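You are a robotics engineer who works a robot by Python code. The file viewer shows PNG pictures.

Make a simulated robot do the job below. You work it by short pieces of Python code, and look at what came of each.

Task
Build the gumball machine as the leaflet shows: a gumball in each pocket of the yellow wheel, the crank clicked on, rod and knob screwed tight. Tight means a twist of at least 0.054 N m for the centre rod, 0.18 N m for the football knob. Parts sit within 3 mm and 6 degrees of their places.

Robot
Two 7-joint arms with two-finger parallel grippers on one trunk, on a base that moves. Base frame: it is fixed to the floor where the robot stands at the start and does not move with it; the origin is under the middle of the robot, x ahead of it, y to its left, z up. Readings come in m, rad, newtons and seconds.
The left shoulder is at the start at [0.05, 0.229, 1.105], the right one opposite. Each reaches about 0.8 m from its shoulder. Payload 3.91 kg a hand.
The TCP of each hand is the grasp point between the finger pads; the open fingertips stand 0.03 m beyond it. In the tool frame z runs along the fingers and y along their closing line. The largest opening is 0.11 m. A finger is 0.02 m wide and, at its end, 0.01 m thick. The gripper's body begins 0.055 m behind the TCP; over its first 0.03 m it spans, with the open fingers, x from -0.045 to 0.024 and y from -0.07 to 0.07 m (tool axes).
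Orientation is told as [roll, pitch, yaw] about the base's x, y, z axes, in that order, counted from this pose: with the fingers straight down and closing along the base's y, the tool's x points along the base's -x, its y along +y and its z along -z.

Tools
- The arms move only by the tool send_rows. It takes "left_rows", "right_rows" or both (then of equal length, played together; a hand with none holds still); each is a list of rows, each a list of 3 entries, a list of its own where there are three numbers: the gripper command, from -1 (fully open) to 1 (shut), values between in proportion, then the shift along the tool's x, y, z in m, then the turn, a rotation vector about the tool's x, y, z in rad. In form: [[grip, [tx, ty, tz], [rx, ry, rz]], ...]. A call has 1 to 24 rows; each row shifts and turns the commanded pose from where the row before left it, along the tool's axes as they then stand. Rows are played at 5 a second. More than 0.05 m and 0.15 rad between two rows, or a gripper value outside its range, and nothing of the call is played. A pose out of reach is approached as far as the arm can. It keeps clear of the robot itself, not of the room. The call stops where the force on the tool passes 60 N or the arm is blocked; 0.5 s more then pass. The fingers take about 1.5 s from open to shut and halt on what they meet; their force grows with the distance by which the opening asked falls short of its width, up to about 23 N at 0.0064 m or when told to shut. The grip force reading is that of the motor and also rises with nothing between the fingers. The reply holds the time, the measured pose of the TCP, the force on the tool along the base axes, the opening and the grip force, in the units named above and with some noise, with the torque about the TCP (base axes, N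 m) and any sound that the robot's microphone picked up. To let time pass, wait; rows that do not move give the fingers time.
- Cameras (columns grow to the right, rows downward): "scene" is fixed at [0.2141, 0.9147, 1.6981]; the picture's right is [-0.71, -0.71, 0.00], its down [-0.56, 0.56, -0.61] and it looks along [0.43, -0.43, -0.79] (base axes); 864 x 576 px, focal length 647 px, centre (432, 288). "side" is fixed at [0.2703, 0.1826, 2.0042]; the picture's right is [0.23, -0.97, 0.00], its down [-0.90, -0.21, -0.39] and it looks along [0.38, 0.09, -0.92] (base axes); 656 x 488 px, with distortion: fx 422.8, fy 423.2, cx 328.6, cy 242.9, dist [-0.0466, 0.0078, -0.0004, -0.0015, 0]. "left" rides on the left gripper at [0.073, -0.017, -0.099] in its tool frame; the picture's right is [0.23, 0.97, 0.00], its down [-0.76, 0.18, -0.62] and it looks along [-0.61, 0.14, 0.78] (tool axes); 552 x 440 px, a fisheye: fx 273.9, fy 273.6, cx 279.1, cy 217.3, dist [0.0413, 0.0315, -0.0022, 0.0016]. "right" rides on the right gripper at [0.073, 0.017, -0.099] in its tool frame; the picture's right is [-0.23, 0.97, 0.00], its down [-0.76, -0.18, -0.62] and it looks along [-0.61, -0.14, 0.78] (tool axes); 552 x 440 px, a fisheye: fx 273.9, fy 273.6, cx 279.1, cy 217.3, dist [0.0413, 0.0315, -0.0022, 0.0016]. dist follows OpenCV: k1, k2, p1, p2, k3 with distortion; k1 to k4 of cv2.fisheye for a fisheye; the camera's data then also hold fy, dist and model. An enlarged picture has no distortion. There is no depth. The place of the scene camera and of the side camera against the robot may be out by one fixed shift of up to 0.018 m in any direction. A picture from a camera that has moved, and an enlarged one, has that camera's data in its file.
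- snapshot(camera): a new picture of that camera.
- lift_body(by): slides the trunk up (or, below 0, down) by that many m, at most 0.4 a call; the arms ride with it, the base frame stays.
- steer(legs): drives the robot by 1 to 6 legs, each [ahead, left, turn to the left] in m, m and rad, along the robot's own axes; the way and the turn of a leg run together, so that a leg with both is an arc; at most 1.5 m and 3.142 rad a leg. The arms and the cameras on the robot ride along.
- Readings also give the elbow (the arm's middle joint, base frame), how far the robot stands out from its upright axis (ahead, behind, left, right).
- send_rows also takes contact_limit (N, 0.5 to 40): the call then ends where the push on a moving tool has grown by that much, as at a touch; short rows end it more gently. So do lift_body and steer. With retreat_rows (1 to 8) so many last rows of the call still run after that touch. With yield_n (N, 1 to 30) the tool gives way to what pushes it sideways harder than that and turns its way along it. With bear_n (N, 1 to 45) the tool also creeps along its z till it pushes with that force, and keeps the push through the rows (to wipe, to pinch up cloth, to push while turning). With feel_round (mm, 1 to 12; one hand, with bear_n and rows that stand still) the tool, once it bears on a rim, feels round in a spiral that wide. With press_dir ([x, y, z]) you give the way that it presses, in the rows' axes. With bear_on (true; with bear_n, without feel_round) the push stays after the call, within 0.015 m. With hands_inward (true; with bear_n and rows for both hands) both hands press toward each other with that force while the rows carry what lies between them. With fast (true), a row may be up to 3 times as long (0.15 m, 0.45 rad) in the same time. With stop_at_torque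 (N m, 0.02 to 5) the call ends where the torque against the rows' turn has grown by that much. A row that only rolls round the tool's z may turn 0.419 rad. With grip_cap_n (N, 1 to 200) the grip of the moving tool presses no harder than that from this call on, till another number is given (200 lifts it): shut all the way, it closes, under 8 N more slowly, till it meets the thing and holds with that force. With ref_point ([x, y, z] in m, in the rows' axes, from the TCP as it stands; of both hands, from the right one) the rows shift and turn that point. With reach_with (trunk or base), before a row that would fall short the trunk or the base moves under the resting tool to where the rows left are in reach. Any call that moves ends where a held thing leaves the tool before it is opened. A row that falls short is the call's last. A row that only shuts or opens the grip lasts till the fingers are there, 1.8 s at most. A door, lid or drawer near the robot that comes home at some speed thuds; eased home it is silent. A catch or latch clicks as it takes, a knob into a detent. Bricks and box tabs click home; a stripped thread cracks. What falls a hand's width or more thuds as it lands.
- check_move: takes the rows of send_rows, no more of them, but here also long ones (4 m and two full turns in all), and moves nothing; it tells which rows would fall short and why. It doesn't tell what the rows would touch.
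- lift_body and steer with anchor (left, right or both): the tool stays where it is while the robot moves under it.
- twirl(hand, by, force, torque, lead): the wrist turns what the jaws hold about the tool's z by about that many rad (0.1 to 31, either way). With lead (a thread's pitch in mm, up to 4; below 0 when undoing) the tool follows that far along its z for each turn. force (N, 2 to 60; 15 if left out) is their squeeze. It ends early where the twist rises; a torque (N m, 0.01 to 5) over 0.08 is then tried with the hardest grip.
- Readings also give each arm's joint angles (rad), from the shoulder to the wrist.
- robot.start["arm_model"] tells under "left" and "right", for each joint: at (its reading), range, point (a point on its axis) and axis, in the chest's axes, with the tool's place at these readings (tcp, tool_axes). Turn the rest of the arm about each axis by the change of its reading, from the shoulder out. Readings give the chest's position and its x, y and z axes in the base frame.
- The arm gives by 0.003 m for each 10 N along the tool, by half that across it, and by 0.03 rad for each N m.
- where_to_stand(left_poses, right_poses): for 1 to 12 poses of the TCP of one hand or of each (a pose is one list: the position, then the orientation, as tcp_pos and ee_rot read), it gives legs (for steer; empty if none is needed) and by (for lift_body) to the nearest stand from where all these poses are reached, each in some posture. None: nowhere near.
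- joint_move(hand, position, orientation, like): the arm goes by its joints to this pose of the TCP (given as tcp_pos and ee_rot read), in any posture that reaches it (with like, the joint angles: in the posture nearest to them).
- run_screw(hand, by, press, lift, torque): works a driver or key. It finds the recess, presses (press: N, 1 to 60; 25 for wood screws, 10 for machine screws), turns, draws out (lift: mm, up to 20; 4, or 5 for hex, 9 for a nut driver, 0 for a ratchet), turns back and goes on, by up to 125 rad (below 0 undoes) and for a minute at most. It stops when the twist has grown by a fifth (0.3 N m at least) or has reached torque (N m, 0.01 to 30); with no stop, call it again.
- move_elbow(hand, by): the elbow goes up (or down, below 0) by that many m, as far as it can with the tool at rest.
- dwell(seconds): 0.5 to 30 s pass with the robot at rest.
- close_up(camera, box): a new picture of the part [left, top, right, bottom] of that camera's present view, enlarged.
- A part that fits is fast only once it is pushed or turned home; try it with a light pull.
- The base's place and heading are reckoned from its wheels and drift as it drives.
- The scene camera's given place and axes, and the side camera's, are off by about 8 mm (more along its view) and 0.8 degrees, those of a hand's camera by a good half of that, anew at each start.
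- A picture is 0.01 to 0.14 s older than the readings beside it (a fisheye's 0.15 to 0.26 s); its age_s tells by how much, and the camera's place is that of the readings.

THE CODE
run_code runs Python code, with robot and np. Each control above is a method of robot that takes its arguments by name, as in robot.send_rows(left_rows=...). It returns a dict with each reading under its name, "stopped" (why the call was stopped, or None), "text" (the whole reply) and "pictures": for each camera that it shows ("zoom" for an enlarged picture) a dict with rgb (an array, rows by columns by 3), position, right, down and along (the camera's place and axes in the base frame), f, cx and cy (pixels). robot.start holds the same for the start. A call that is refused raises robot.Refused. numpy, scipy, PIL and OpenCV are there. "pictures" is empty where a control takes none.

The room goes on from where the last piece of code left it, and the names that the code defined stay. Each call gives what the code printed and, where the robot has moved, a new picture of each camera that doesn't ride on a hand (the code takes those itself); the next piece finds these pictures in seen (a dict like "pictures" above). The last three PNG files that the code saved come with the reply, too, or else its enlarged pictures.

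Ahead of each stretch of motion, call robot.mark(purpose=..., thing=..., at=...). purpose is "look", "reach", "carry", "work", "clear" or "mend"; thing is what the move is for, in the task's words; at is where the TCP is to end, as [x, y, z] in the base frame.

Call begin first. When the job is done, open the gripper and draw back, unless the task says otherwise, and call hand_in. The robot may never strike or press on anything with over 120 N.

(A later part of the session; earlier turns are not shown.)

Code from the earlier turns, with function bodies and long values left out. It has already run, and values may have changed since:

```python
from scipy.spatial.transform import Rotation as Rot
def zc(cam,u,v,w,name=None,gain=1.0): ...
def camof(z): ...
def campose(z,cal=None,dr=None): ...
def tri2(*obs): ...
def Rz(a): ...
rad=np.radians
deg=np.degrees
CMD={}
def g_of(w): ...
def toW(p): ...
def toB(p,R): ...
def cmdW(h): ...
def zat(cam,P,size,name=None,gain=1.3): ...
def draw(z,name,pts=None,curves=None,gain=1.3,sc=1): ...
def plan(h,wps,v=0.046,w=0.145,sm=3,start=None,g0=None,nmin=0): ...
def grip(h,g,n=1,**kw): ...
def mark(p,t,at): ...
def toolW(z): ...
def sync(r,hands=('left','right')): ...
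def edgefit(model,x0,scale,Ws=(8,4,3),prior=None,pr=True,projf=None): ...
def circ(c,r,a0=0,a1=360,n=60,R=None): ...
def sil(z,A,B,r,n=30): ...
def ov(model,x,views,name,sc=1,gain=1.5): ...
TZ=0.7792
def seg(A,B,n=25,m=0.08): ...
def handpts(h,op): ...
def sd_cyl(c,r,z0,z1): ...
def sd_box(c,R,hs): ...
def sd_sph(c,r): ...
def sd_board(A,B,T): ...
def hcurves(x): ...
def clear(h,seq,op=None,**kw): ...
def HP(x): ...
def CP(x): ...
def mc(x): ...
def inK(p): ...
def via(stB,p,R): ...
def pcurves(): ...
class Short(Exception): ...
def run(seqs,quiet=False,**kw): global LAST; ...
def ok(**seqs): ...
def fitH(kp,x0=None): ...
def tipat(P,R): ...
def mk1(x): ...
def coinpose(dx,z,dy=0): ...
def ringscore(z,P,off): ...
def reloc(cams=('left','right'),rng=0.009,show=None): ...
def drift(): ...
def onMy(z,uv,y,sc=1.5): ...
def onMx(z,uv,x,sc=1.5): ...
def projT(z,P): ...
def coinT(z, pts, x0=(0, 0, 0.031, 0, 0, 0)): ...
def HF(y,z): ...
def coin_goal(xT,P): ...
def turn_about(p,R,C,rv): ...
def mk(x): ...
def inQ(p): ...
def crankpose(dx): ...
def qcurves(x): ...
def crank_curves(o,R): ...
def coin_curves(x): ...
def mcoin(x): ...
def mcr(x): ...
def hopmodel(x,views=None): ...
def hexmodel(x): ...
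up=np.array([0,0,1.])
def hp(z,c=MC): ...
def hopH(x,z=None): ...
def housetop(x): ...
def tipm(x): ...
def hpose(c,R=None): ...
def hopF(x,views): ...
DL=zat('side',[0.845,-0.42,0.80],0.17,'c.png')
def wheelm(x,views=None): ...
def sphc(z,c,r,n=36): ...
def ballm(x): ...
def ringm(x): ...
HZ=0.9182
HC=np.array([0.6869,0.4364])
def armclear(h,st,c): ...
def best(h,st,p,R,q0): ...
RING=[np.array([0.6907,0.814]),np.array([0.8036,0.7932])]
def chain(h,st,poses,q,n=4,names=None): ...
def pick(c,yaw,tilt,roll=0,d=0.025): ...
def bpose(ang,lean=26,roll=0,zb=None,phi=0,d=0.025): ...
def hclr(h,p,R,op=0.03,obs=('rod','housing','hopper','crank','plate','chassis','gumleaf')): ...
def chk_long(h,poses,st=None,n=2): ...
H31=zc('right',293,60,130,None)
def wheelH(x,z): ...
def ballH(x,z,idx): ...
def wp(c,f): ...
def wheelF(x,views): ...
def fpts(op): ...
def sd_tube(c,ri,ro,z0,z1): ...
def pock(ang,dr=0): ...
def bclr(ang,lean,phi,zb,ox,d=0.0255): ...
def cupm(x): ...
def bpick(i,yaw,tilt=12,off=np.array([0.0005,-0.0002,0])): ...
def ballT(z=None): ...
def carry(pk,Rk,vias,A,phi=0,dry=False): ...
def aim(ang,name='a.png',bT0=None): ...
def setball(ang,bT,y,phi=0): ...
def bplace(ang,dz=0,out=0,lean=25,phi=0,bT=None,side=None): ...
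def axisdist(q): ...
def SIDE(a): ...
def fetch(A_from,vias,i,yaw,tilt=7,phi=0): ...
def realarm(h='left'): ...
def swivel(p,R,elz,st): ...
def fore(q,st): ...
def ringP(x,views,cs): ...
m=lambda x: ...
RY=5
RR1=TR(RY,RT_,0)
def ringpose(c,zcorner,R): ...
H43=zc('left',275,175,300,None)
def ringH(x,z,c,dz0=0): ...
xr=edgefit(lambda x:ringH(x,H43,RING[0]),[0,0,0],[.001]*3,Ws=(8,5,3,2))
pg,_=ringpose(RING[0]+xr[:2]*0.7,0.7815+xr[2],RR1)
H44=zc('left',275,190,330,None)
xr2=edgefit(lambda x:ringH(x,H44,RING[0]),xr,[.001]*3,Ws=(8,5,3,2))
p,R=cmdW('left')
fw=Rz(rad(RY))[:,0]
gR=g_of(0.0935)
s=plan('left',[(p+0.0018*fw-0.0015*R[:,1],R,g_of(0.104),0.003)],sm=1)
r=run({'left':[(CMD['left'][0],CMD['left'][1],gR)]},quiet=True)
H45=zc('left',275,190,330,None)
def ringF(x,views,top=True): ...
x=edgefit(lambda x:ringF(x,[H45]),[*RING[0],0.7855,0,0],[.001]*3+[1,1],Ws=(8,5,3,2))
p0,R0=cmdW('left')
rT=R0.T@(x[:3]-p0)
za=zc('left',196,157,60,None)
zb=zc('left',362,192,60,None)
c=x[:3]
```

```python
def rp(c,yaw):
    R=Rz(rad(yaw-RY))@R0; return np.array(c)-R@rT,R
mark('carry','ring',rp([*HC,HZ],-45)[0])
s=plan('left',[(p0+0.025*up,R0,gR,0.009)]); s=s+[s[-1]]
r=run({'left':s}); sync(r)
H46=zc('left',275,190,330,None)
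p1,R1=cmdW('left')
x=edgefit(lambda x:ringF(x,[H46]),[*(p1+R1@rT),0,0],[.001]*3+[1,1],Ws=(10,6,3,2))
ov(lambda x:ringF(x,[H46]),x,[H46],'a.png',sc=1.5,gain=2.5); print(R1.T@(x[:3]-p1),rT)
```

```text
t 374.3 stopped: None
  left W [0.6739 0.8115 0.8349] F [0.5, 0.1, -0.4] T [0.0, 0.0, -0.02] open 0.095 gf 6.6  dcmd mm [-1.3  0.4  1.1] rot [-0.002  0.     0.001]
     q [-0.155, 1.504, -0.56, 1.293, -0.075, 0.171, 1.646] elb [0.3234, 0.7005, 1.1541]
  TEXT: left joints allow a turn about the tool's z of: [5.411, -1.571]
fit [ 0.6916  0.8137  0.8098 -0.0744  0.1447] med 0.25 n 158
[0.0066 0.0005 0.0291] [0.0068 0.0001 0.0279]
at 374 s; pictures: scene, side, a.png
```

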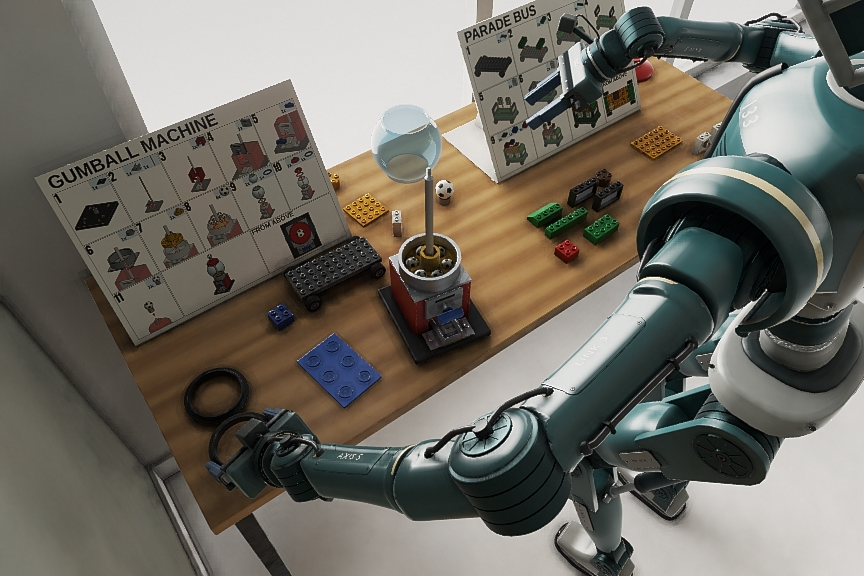

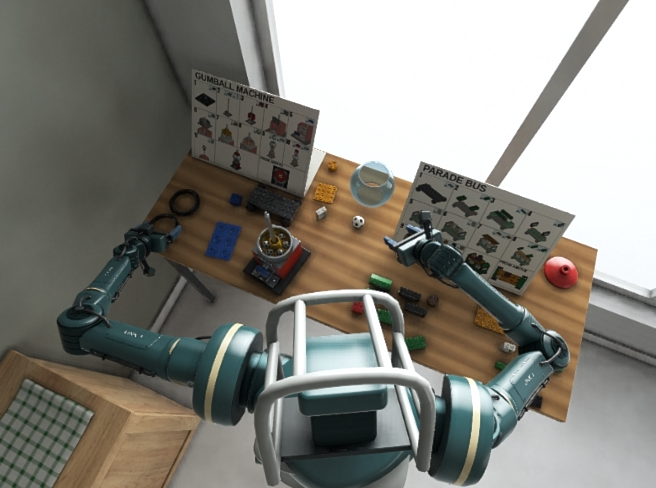

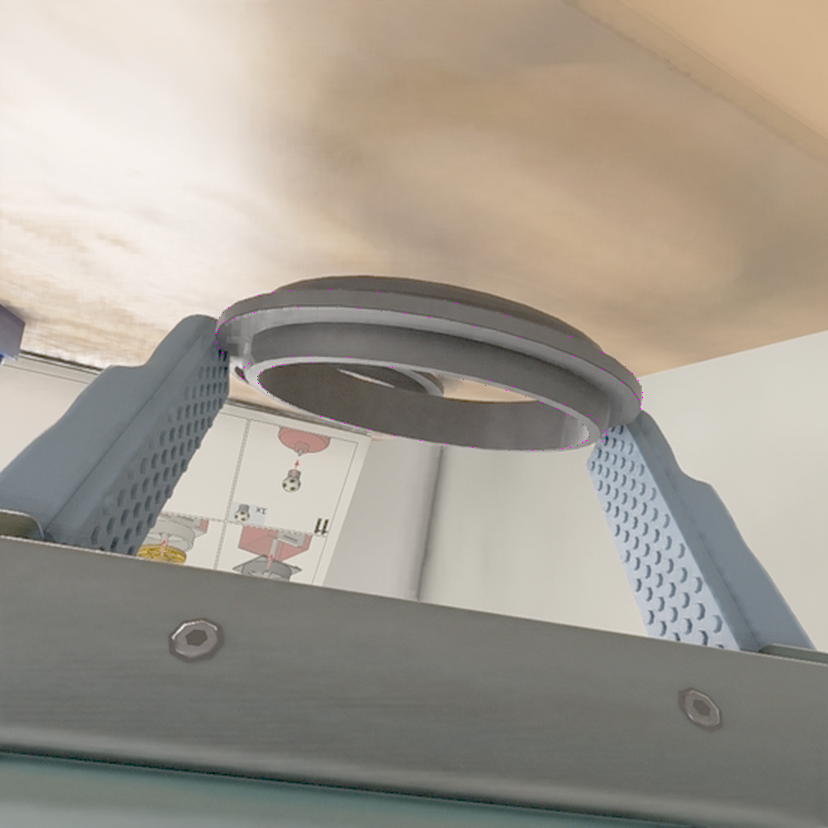

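```python
YP=-45
bk=-Rz(rad(YP))[:2,0]
W=[(*rp([0.685,0.76,0.92],-8),gR,0.03),(*rp([0.675,0.62,1.08],-30),gR,0.036),(*rp([0.675,0.53,1.123],-42),gR,0.032),(*rp([*(HC+0.010*bk),1.122],YP),gR,0.028),(*rp([*(HC+0.010*bk),1.07],YP),gR,0.022),(*rp([*(HC+0.006*bk),0.96],YP),gR,0.03),(*rp([*HC,HZ+0.012],YP),gR,0.01)]
s=plan('left',W,w=0.09); s=s+[s[-1]]
rpts=np.vstack([circ([0,0,0],0.0493,n=32),circ([0,0,-0.006],0.0395,n=32),circ([0,0,0.009],0.0395,n=32)])
ext=rpts@R0+rT
clear('left',s,op=0.097,extra=ext,skip=('disc','table'))
chk_long('left',[w[:2] for w in W]+[rp([*HC,HZ],YP)],n=3)
ok(left=s)
r=run({'left':s}); sync(r)
H47=zc('left',275,170,330,None); S47=zat('scene',[*HC,0.925],0.17,None); D47=zat('side',[*HC,0.925],0.17,None)
p1,R1=cmdW('left')
x=edgefit(lambda x:ringF(x,[H47]),[*(p1+R1@rT),0,0],[.001]*3+[1,1],Ws=(10,6,3,2))
ov(lambda x:ringF(x,[H47]),x,[H47],'a.png',sc=1.5,gain=1.5)
ov(lambda x:ringF(x,[S47,D47]),x,[S47,D47],'b.png')
```

```text
left 29 rows; near: {('held', 'rod'): (0.018, 15), ('body', 'rod'): (0.021, 28), ('held', 'hopper'): (0.008, 28), ('finger', 'hopper'): (0.008, 28), ('held', 'hub'): (0.023, 25)} | ik err 0.0 q [-0.57  1.99 -0.04  2.17 -0.21  0.03  1.69]
every row is in reach
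29 rows: every row is in reach
t 380.8 stopped: None
  left W [0.674  0.4486 0.9552] F [0.1, 0.0, 0.3] T [-0.02, 0.0, -0.01] open 0.095 gf 6.5  dcmd mm [-1.2  1.   1.3] rot [-0.    -0.001 -0.002]
     q [-0.567, 1.991, -0.049, 2.168, -0.04, 0.035, 1.52] elb [0.396, 0.6751, 1.2821]
  TEXT: left joints allow a turn about the tool's z of: [5.76, -2.793]
fit [ 0.687   0.437   0.9318 -0.2411  0.3136] med 0.28 n 158
at 381 s; pictures: scene, side, a.png, b.png
```

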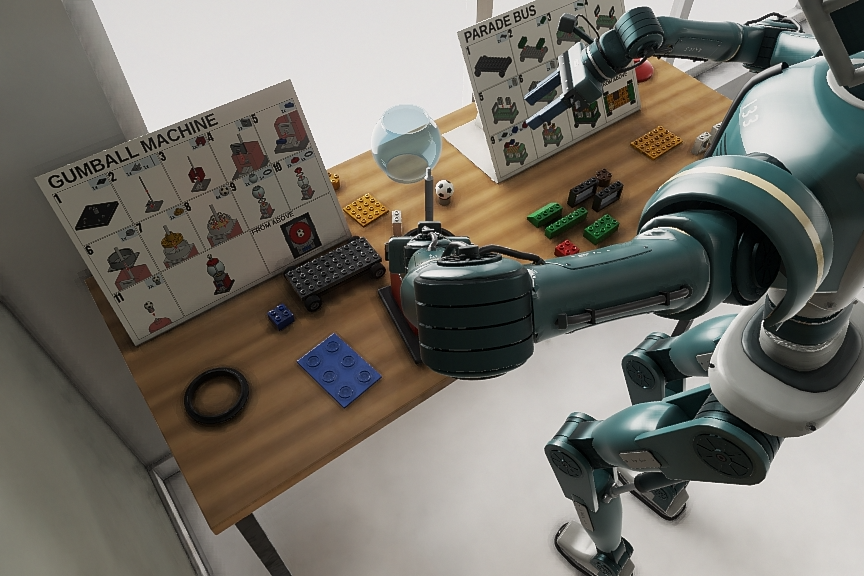

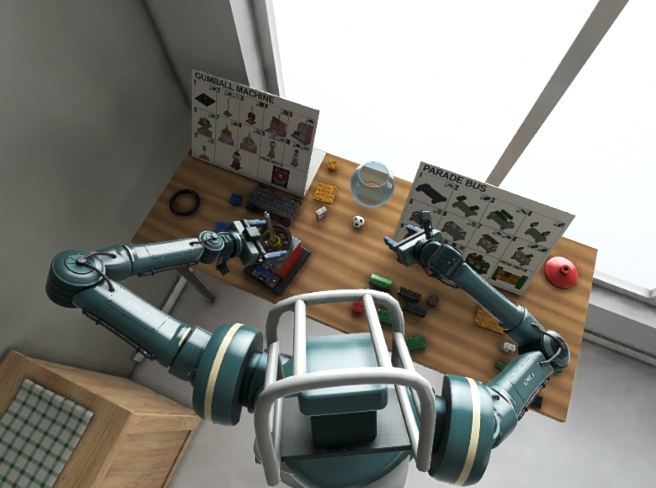

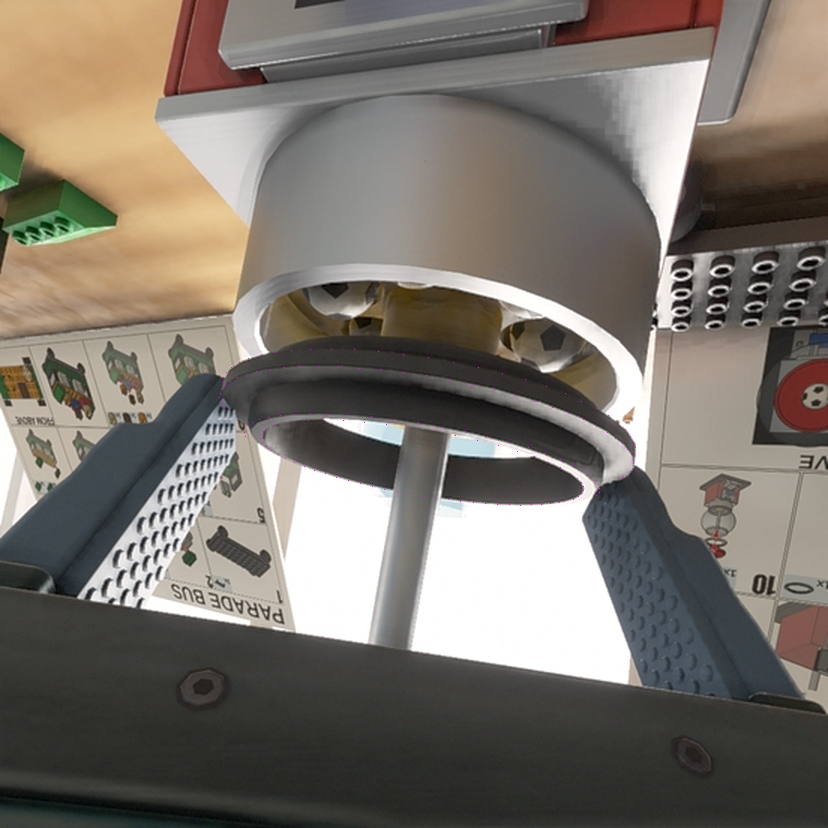

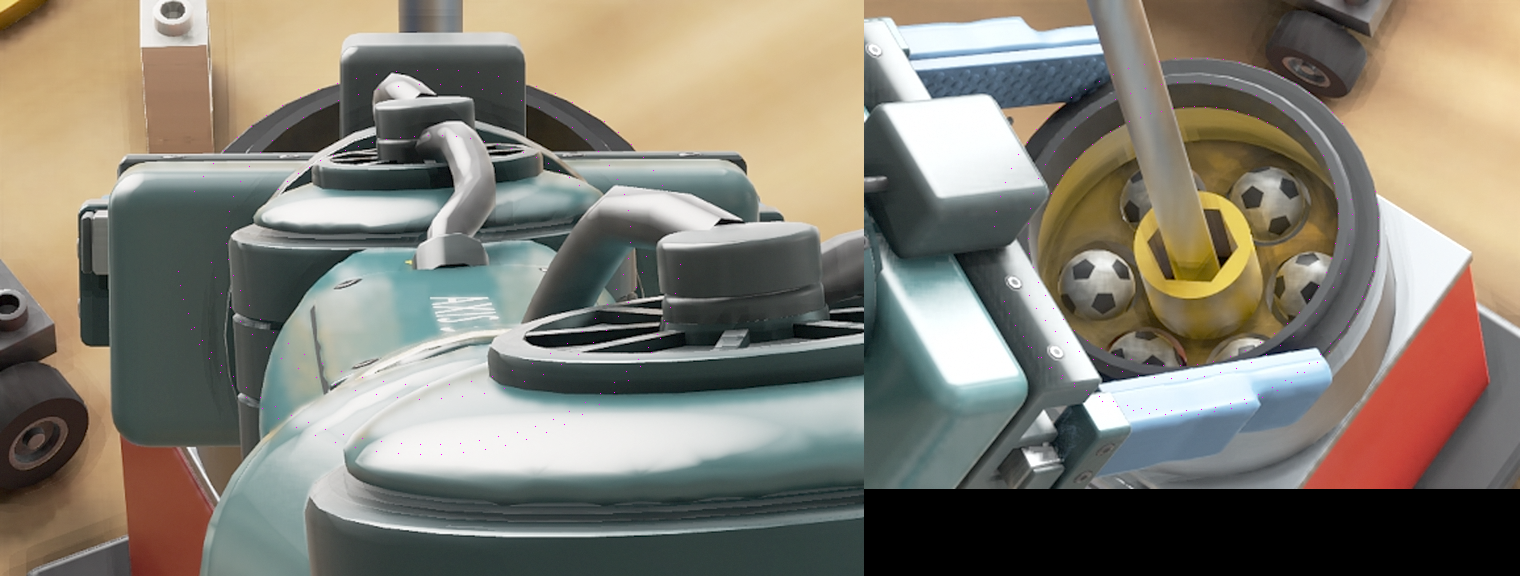

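```python
def rimm(y,z,half=95):
    C=np.array([HC[0],HC[1],HZ])+y; pc=campose(z)[0]; a=deg(np.arctan2(pc[1]-C[1],pc[0]-C[0]))
    return [(z,circ(C,0.0495,a-half,a+half,70)),(z,circ(C,0.0444,a-half+15,a+half-15,70))]
y=edgefit(lambda y:rimm(y,H47),[0,0,0],[.001]*3,Ws=(8,5,3,2))
print('left cam: ring - rim',x[:3]-(np.array([*HC,HZ])+y))
HR47=zat('right',[*HC,0.925],0.15,None)
y2=edgefit(lambda y:rimm(y,HR47,80),[0,0,0],[.001]*3,Ws=(14,8,5,3,2))
x2=edgefit(lambda q:ringF([*q,0,0],[HR47]),x[:3]-y+y2,[.001]*3,Ws=(6,4,3,2))
print('right cam: ring - rim',x2-(np.array([*HC,HZ])+y2))
x3=edgefit(lambda q:ringF([q[0],q[1],x[2]-y[2],0,0],[D47]),x[:2],[.001]*2,Ws=(6,4,3,2)); print('side',x3-HC)
ov(lambda _:rimm(y,H47)+rimm(y2,HR47,80)+ringF([*x2,0,0],[HR47]),0,[H47,HR47],'a.png',sc=1.3)
```

```text
fit [ 0.0007 -0.0003 -0.0016] med 0.28 n 140
left cam: ring - rim [-0.0005  0.0009  0.0152]
fit [-0.0012  0.002   0.0007] med 0.26 n 140
fit [0.6871 0.4298 0.9393] med 0.68 n 149
right cam: ring - rim [ 0.0014 -0.0086  0.0204]
fit [0.6861 0.4365] med 0.54 n 201
side [-0.0008  0.0001]
at 381 s; pictures: a.png
```

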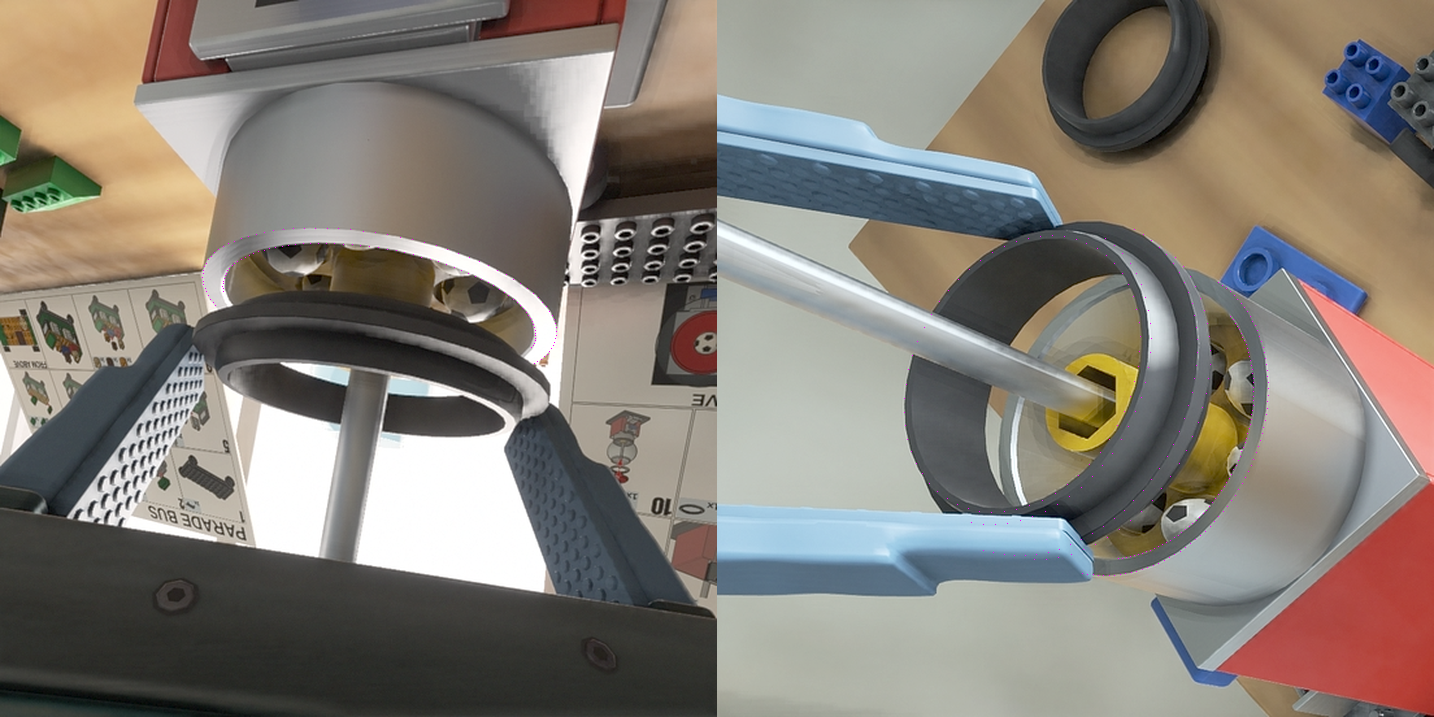

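```python
pa=p1+np.array([0.0006,-0.0005,0])
s=plan('left',[(pa-0.006*up,R1,gR,0.003),(pa-0.0155*up,R1,gR,0.0015)],sm=1)
r=run({'left':s},contact_limit=2); sync(r)
H48=zc('left',275,170,330,None)
p2,R2=cmdW('left')
x=edgefit(lambda x:ringF(x,[H48]),[*(p2+R2@rT),0,0],[.001]*3+[1,1],Ws=(8,5,3,2))
def hopside(y,z):
    C=np.array([HC[0],HC[1],HZ])+y; pc=campose(z)[0]; a=deg(np.arctan2(pc[1]-C[1],pc[0]-C[0])); Q=Rz(rad(-20.07))
    out=[(z,circ(C-[0,0,0.0302],0.0495,a-50,a+50,30))]
    K=[C+Q@np.array([i*.05,j*.05,-0.0302]) for i,j in [(-1,-1),(-1,1),(1,1)]]
    out+=[(z,seg(K[0],K[0]+(K[1]-K[0])*.3,12)),(z,seg(K[1],K[1]+(K[0]-K[1])*.3,12)),(z,seg(K[1],K[1]+(K[2]-K[1])*.3,12))]
    return out
y=edgefit(lambda y:hopside(y,H48),[0.0007,-0.0003,-0.0016],[.001]*3,Ws=(6,4,3,2))
print(x[:3]-(np.array([*HC,HZ])+y))
ov(lambda _:hopside(y,H48)+ringF(x,[H48]),0,[H48],'a.png',sc=1.5)
z=zat('right',[*HC,0.92],0.15,'b.png')
```

```text
t 382.5 stopped: stopped in row 6 (left hand): the force on the tool changed by as much as was asked; the commanded pose now lies on the row's line, as far along as the tool got
  left W [0.6745 0.4464 0.9464] F [0.2, -0.2, -0.1] T [-0.01, 0.03, -0.01] open 0.095 gf 6.3  dcmd mm [-0.7 -1.9  6.9] rot [ 0.    -0.001 -0.001]
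     q [-0.628, 1.979, -0.002, 2.155, -0.045, 0.023, 1.51] elb [0.3967, 0.6724, 1.273]
  TEXT: left joints allow a turn about the tool's z of: [5.76, -2.967] | stopped in row 6 (left hand): the force on the tool changed by as much as was asked; the commanded pose now lies on the row's line, as far along as the tool got
fit [ 0.6875  0.4351  0.9223 -0.3882  0.0754] med 0.26 n 157
fit [ 0.0072 -0.0029 -0.0068] med 0.35 n 65
[-0.0066  0.0016  0.0109]
at 383 s; pictures: scene, side, a.png, b.png
```

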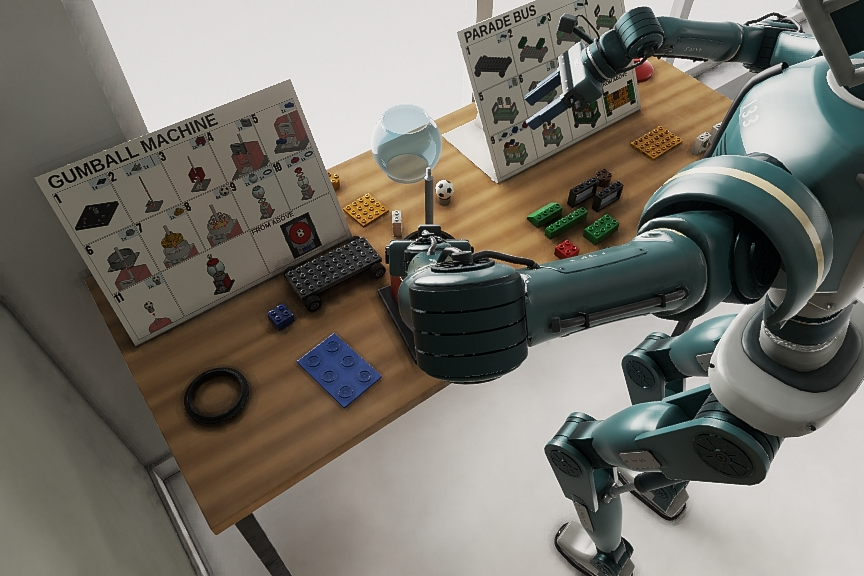

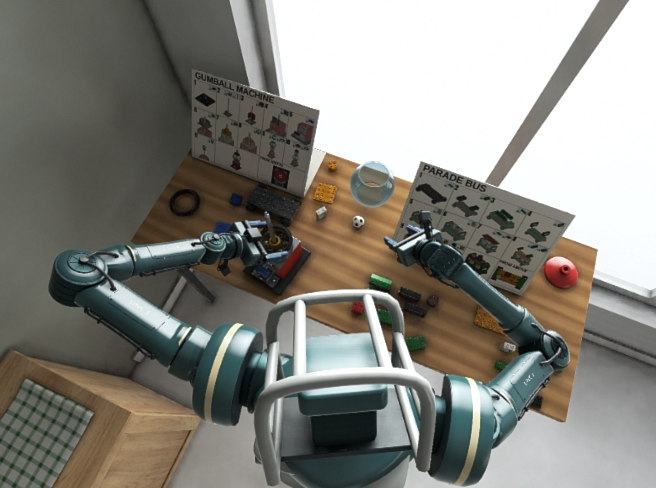

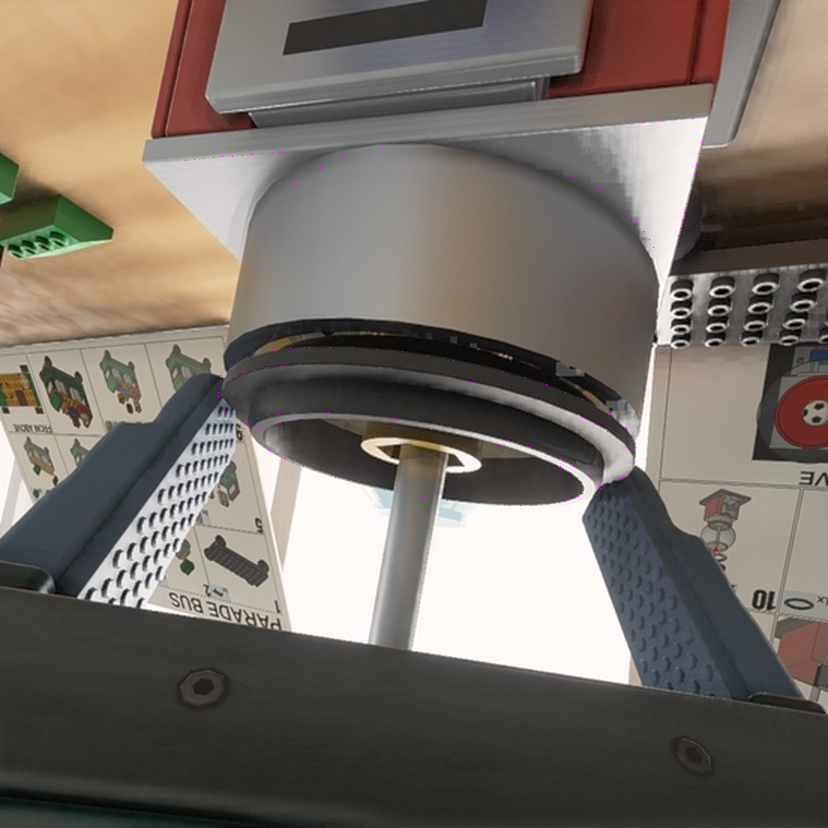

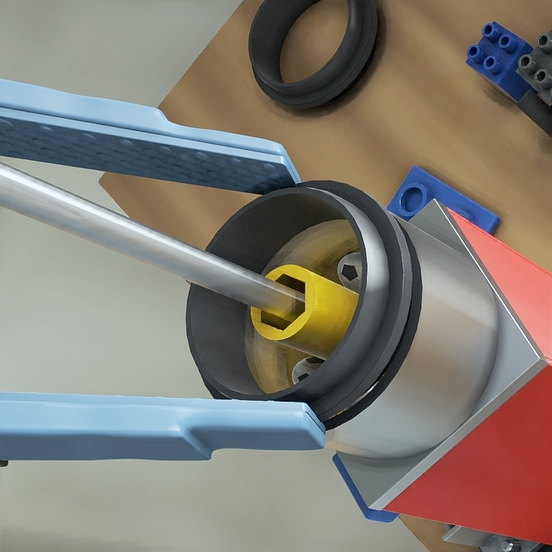

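```python
def rimo(y,z):
    C=np.array([HC[0],HC[1],HZ])+y; pc=campose(z)[0]; a=deg(np.arctan2(pc[1]-C[1],pc[0]-C[0]))
    return [(z,circ(C,0.0495,a-75,a+75,70))]+[(z,S) for S in sil(z,C-[0,0,0.027],C-[0,0,0.003],0.0495)]
y=edgefit(lambda y:rimo(y,H48),[0.0007,-0.0003,-0.0016],[.001]*3,Ws=(5,4,3,2))
print(x[:3]-(np.array([*HC,HZ])+y))
D48=zat('side',[*HC,0.925],0.14,None)
x3=edgefit(lambda q:ringF([q[0],q[1],HZ+0.0058,0,0],[D48]),x[:2],[.001]*2,Ws=(8,5,3,2)); print('side',x3-HC)
ov(lambda _:ringF([*x3,HZ+0.0058,0,0],[D48])+rimo(y,H48),0,[H48,D48],'a.png',sc=1.4,gain=2)
```

```text
fit [ 0.0002 -0.0011 -0.0006] med 0.03 n 128
[ 0.0003 -0.0002  0.0047]
fit [0.6879 0.4355] med 0.54 n 199
side [ 0.001  -0.0009]
at 383 s; pictures: a.png
```

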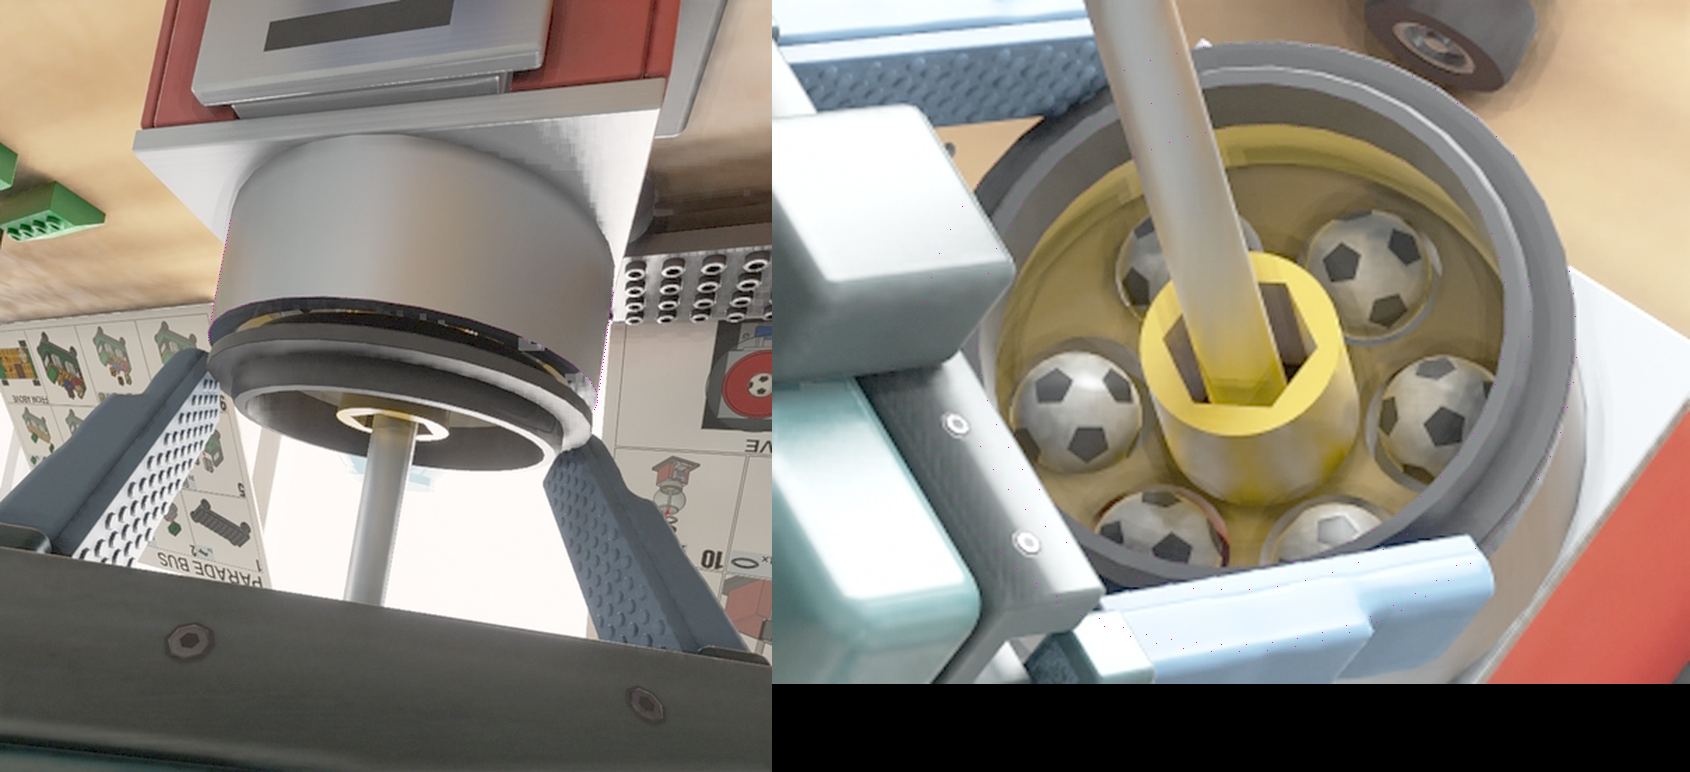

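```python
pa=p2+np.array([-0.0007,0.0006,0])
s=plan('left',[(pa,R2,gR,0.001),(pa-0.0055*up,R2,gR,0.001)],sm=1)
r=run({'left':s},contact_limit=3); sync(r)
H48=zc('left',275,170,330,None)
p2,R2=cmdW('left')
x=edgefit(lambda x:ringF(x,[H48]),[*(p2+R2@rT),0,0],[.001]*3+[1,1],Ws=(8,5,3,2))
y=edgefit(lambda y:rimo(y,H48),[0.0002,-0.0011,-0.0006],[.001]*3,Ws=(5,4,3,2))
print(x[:3]-(np.array([*HC,HZ])+y))
ov(lambda _:rimo(y,H48)+ringF(x,[H48]),0,[H48],'a.png',sc=1.5)
z=zat('right',[*HC,0.92],0.15,'b.png')
```

```text
t 383.8 stopped: stopped in row 4 (left hand): the force on the tool changed by as much as was asked; the commanded pose now lies on the row's line, as far along as the tool got
  left W [0.6745 0.4477 0.9468] F [1.4, -1.0, -0.1] T [-0.06, 0.0, -0.01] open 0.095 gf 6.9  dcmd mm [-0.3  0.3  6.2] rot [-0.     0.001  0.   ]
     q [-0.621, 1.976, -0.01, 2.155, -0.045, 0.026, 1.508] elb [0.397, 0.6742, 1.2741]
  TEXT: left joints allow a turn about the tool's z of: [5.76, -2.967] | stopped in row 4 (left hand): the force on the tool changed by as much as was asked; the commanded pose now lies on the row's line, as far along as the tool got
fit [ 0.6863  0.4353  0.922  -0.4587  0.1433] med 0.26 n 156
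fit [-0.0003 -0.0015 -0.0007] med 0.24 n 129
[-0.0003  0.0004  0.0045]
at 384 s; pictures: scene, side, a.png, b.png
```

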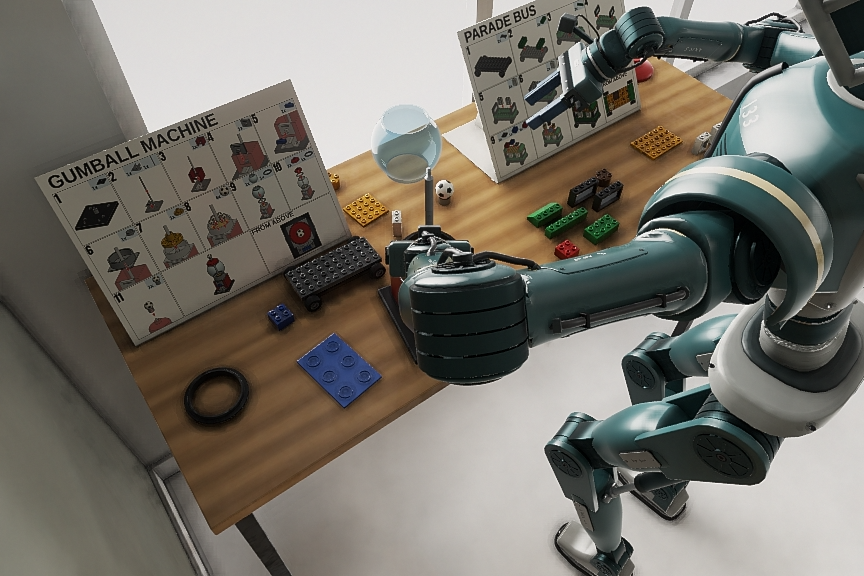

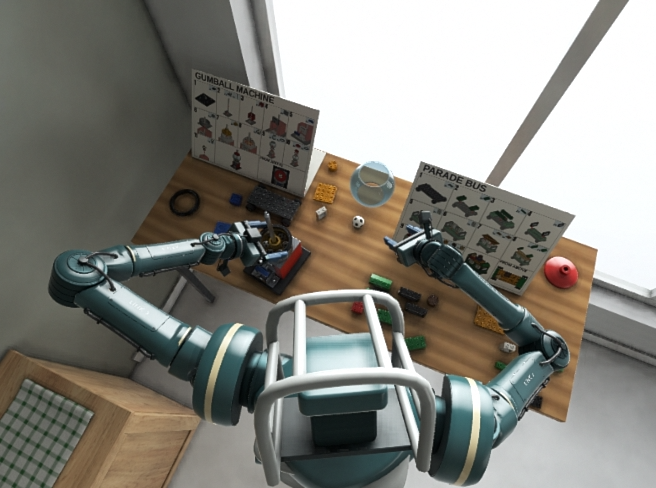

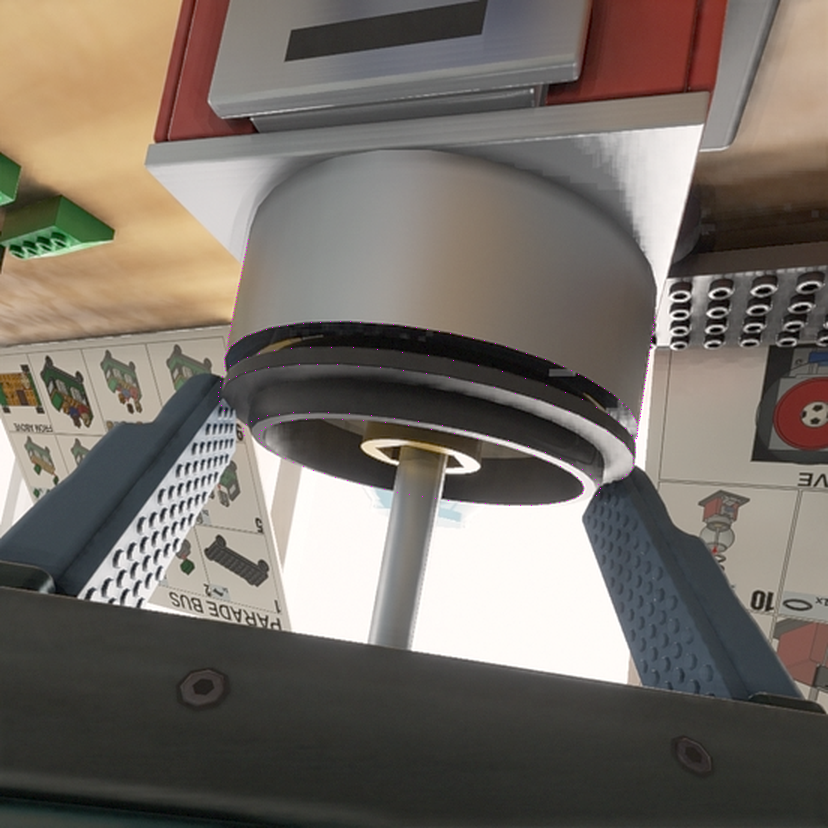

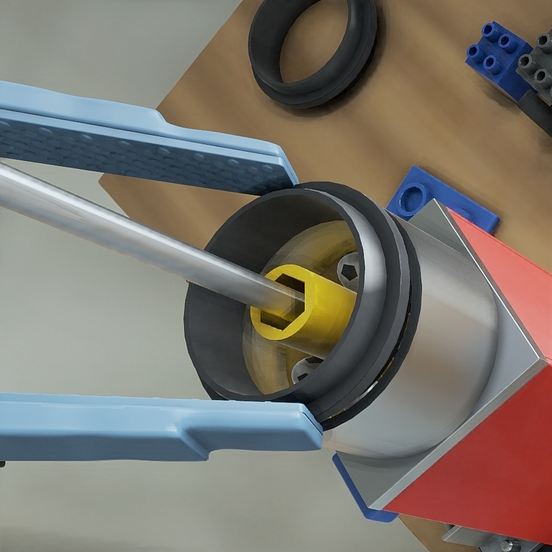

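```python
mark('clear','ring',p2)
r=run({'left':[(*toB(p2+0.0004*up,R2),g_of(0.108))]*2})
H49=zc('left',275,170,330,None)
p2,R2=cmdW('left')
x=edgefit(lambda x:ringF(x,[H49]),[x[0],x[1],x[2]-0.0045,0,0],[.001]*3+[1,1],Ws=(8,5,3,2))
y=edgefit(lambda y:rimo(y,H49),[0.0002,-0.0011,-0.0006],[.001]*3,Ws=(5,4,3,2))
print(x[:3]-(np.array([*HC,HZ])+y))
ov(lambda _:rimo(y,H49)+ringF(x,[H49]),0,[H49],'a.png',sc=1.5)
SG=zat('scene',[0.976,0.209,0.845],0.26,'b.png',gain=1.0); DG=zat('side',[0.976,0.209,0.845],0.24,'c.png',gain=1.0); HG=zat('right',[0.976,0.209,0.845],0.2,None)
```

```text
t 384.6 stopped: None
  left W [0.6745 0.4479 0.9478] F [-0.6, -0.2, 0.3] T [-0.01, 0.01, -0.01] open 0.1081 gf 0.1  dcmd mm [-0.4  0.2  1.2] rot [ 0. -0.  0.]
     q [-0.614, 1.977, -0.016, 2.159, -0.044, 0.024, 1.508] elb [0.3966, 0.6767, 1.2748]
  TEXT: left joints allow a turn about the tool's z of: [5.76, -2.967]
fit [ 0.6869  0.435   0.9176 -0.1661  0.025 ] med 0.36 n 153
fit [-0.0003 -0.0015 -0.0008] med 0.23 n 130
[0.0003 0.0002 0.0003]
at 385 s; pictures: scene, side, a.png, b.png, c.png
```

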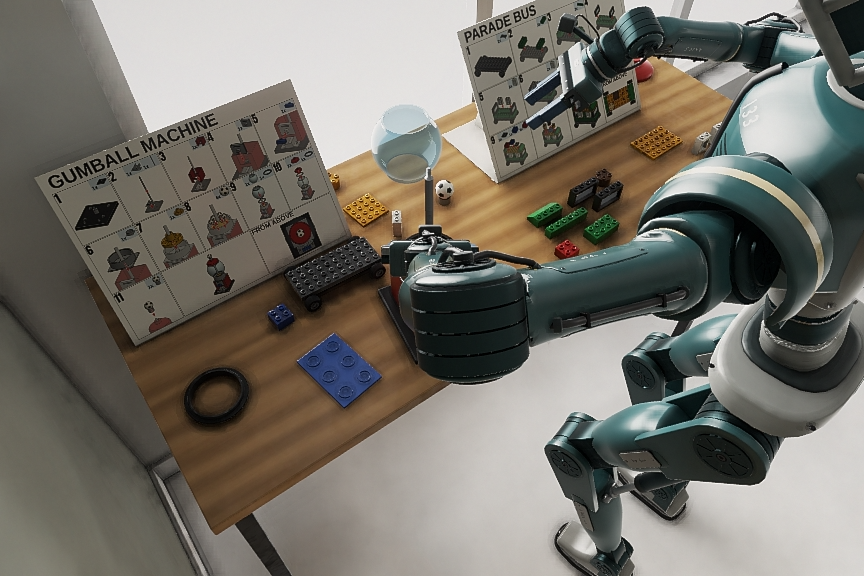

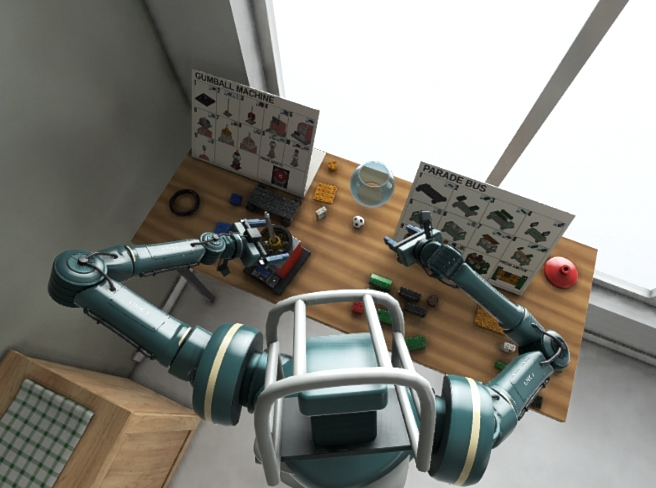

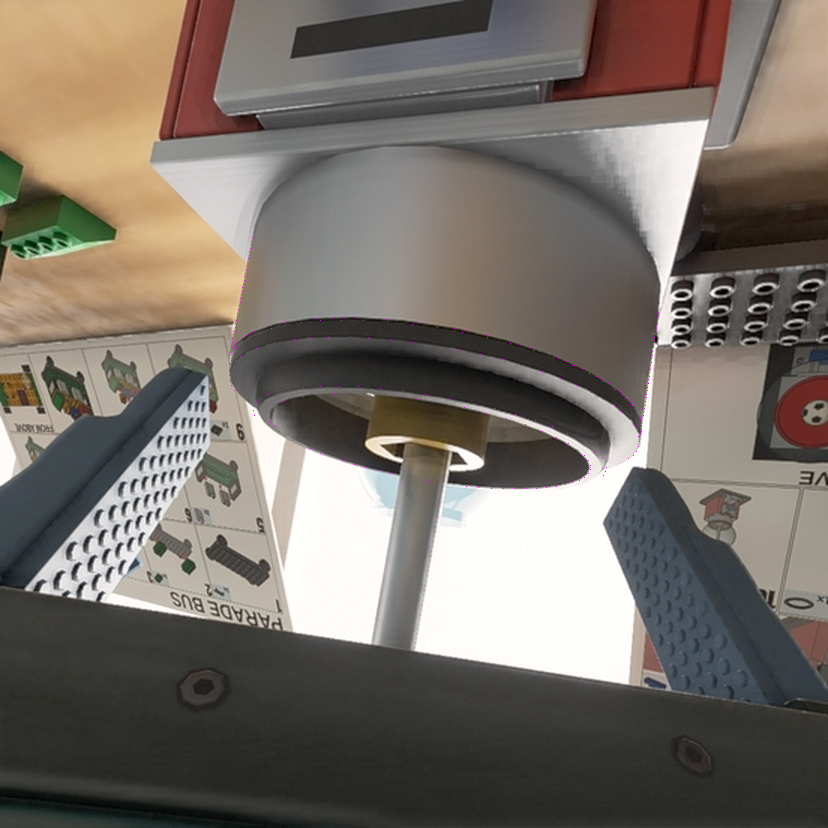

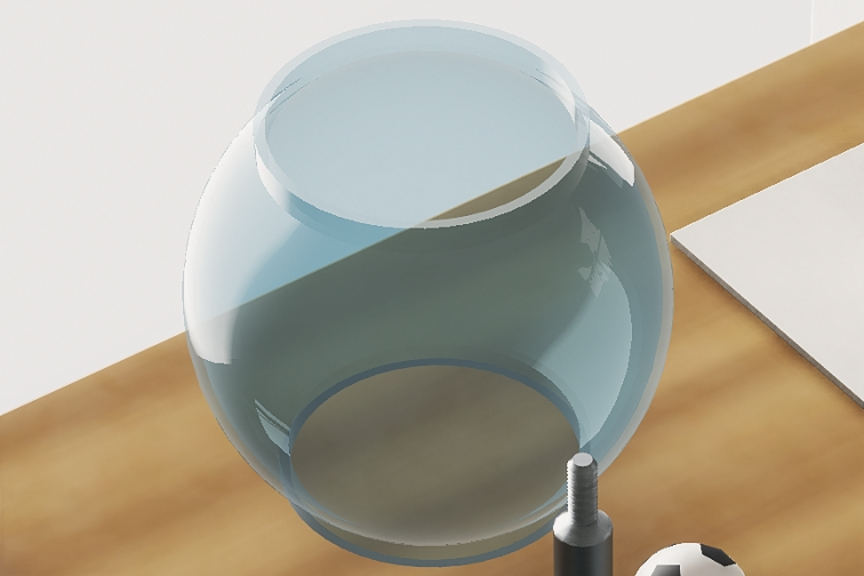

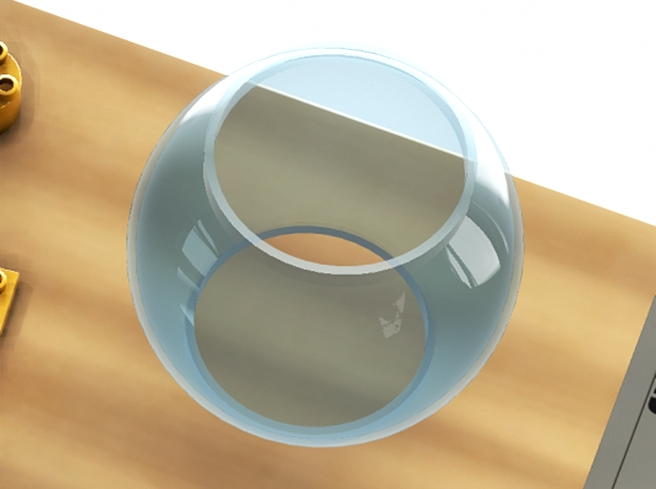

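```python
def globem(x,views=None):
    cx,cy,zt,ro,ri,rs,zs=x
    out=[]
    for z in (views or [SG,DG]):
        out+=[(z,circ([cx,cy,zt],ro)),(z,circ([cx,cy,zt],ri)),(z,circ([cx,cy,TZ],ri)),(z,sphc(z,[cx,cy,zs],rs,80))]
    return out
xg=edgefit(globem,[0.976,0.209,0.9035,0.048,0.0445,0.072,0.8413],[.001]*7,Ws=(10,6,4,2))
ov(globem,xg,[SG,DG,HG],'a.png') if False else ov(lambda x:globem(x,[SG,DG]),xg,[SG,DG],'a.png',gain=1.0)
draw(HG,'b.png',curves=[C for _,C in globem(xg,[HG])],sc=1.5,gain=1.0)
def lidm(x,views=None):
    cx,cy,zb,rb,rh,zr,R,zn=x
    out=[]
    for z in (views or [DL,H31]):
        pc=campose(z)[0]; a=deg(np.arctan2(pc[1]-cy,pc[0]-cx))
        out+=[(z,circ([cx,cy,zb],rb)),(z,circ([cx,cy,zb],rh)),(z,circ([cx,cy,zr],R,a-80,a+80)),(z,circ([cx,cy,TZ],R,a-60,a+60)),(z,circ([cx,cy,zn],rb,a-70,a+70,30))]
    return out
print(tri2((DL,347,225),(H31,252,195)))
xl=edgefit(lidm,[*tri2((DL,347,225),(H31,252,195))[0],0.0135,0.007,TZ+0.005,0.051,0.80],[.001]*8,Ws=(14,8,5,3))
ov(lidm,xl,[DL,H31],'c.png',gain=1.0)
```

```text
fit [0.9764 0.2096 0.9043 0.0475 0.0442 0.0718 0.8417] med 0.28 n 502
(array([ 0.8415, -0.4157,  0.8151]), [0.0005, 0.0005])
fit [ 0.8417 -0.4156  0.815   0.014   0.0068  0.7791  0.0505  0.8018] med 0.54 n 520
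at 385 s; pictures: a.png, b.png, c.png
```

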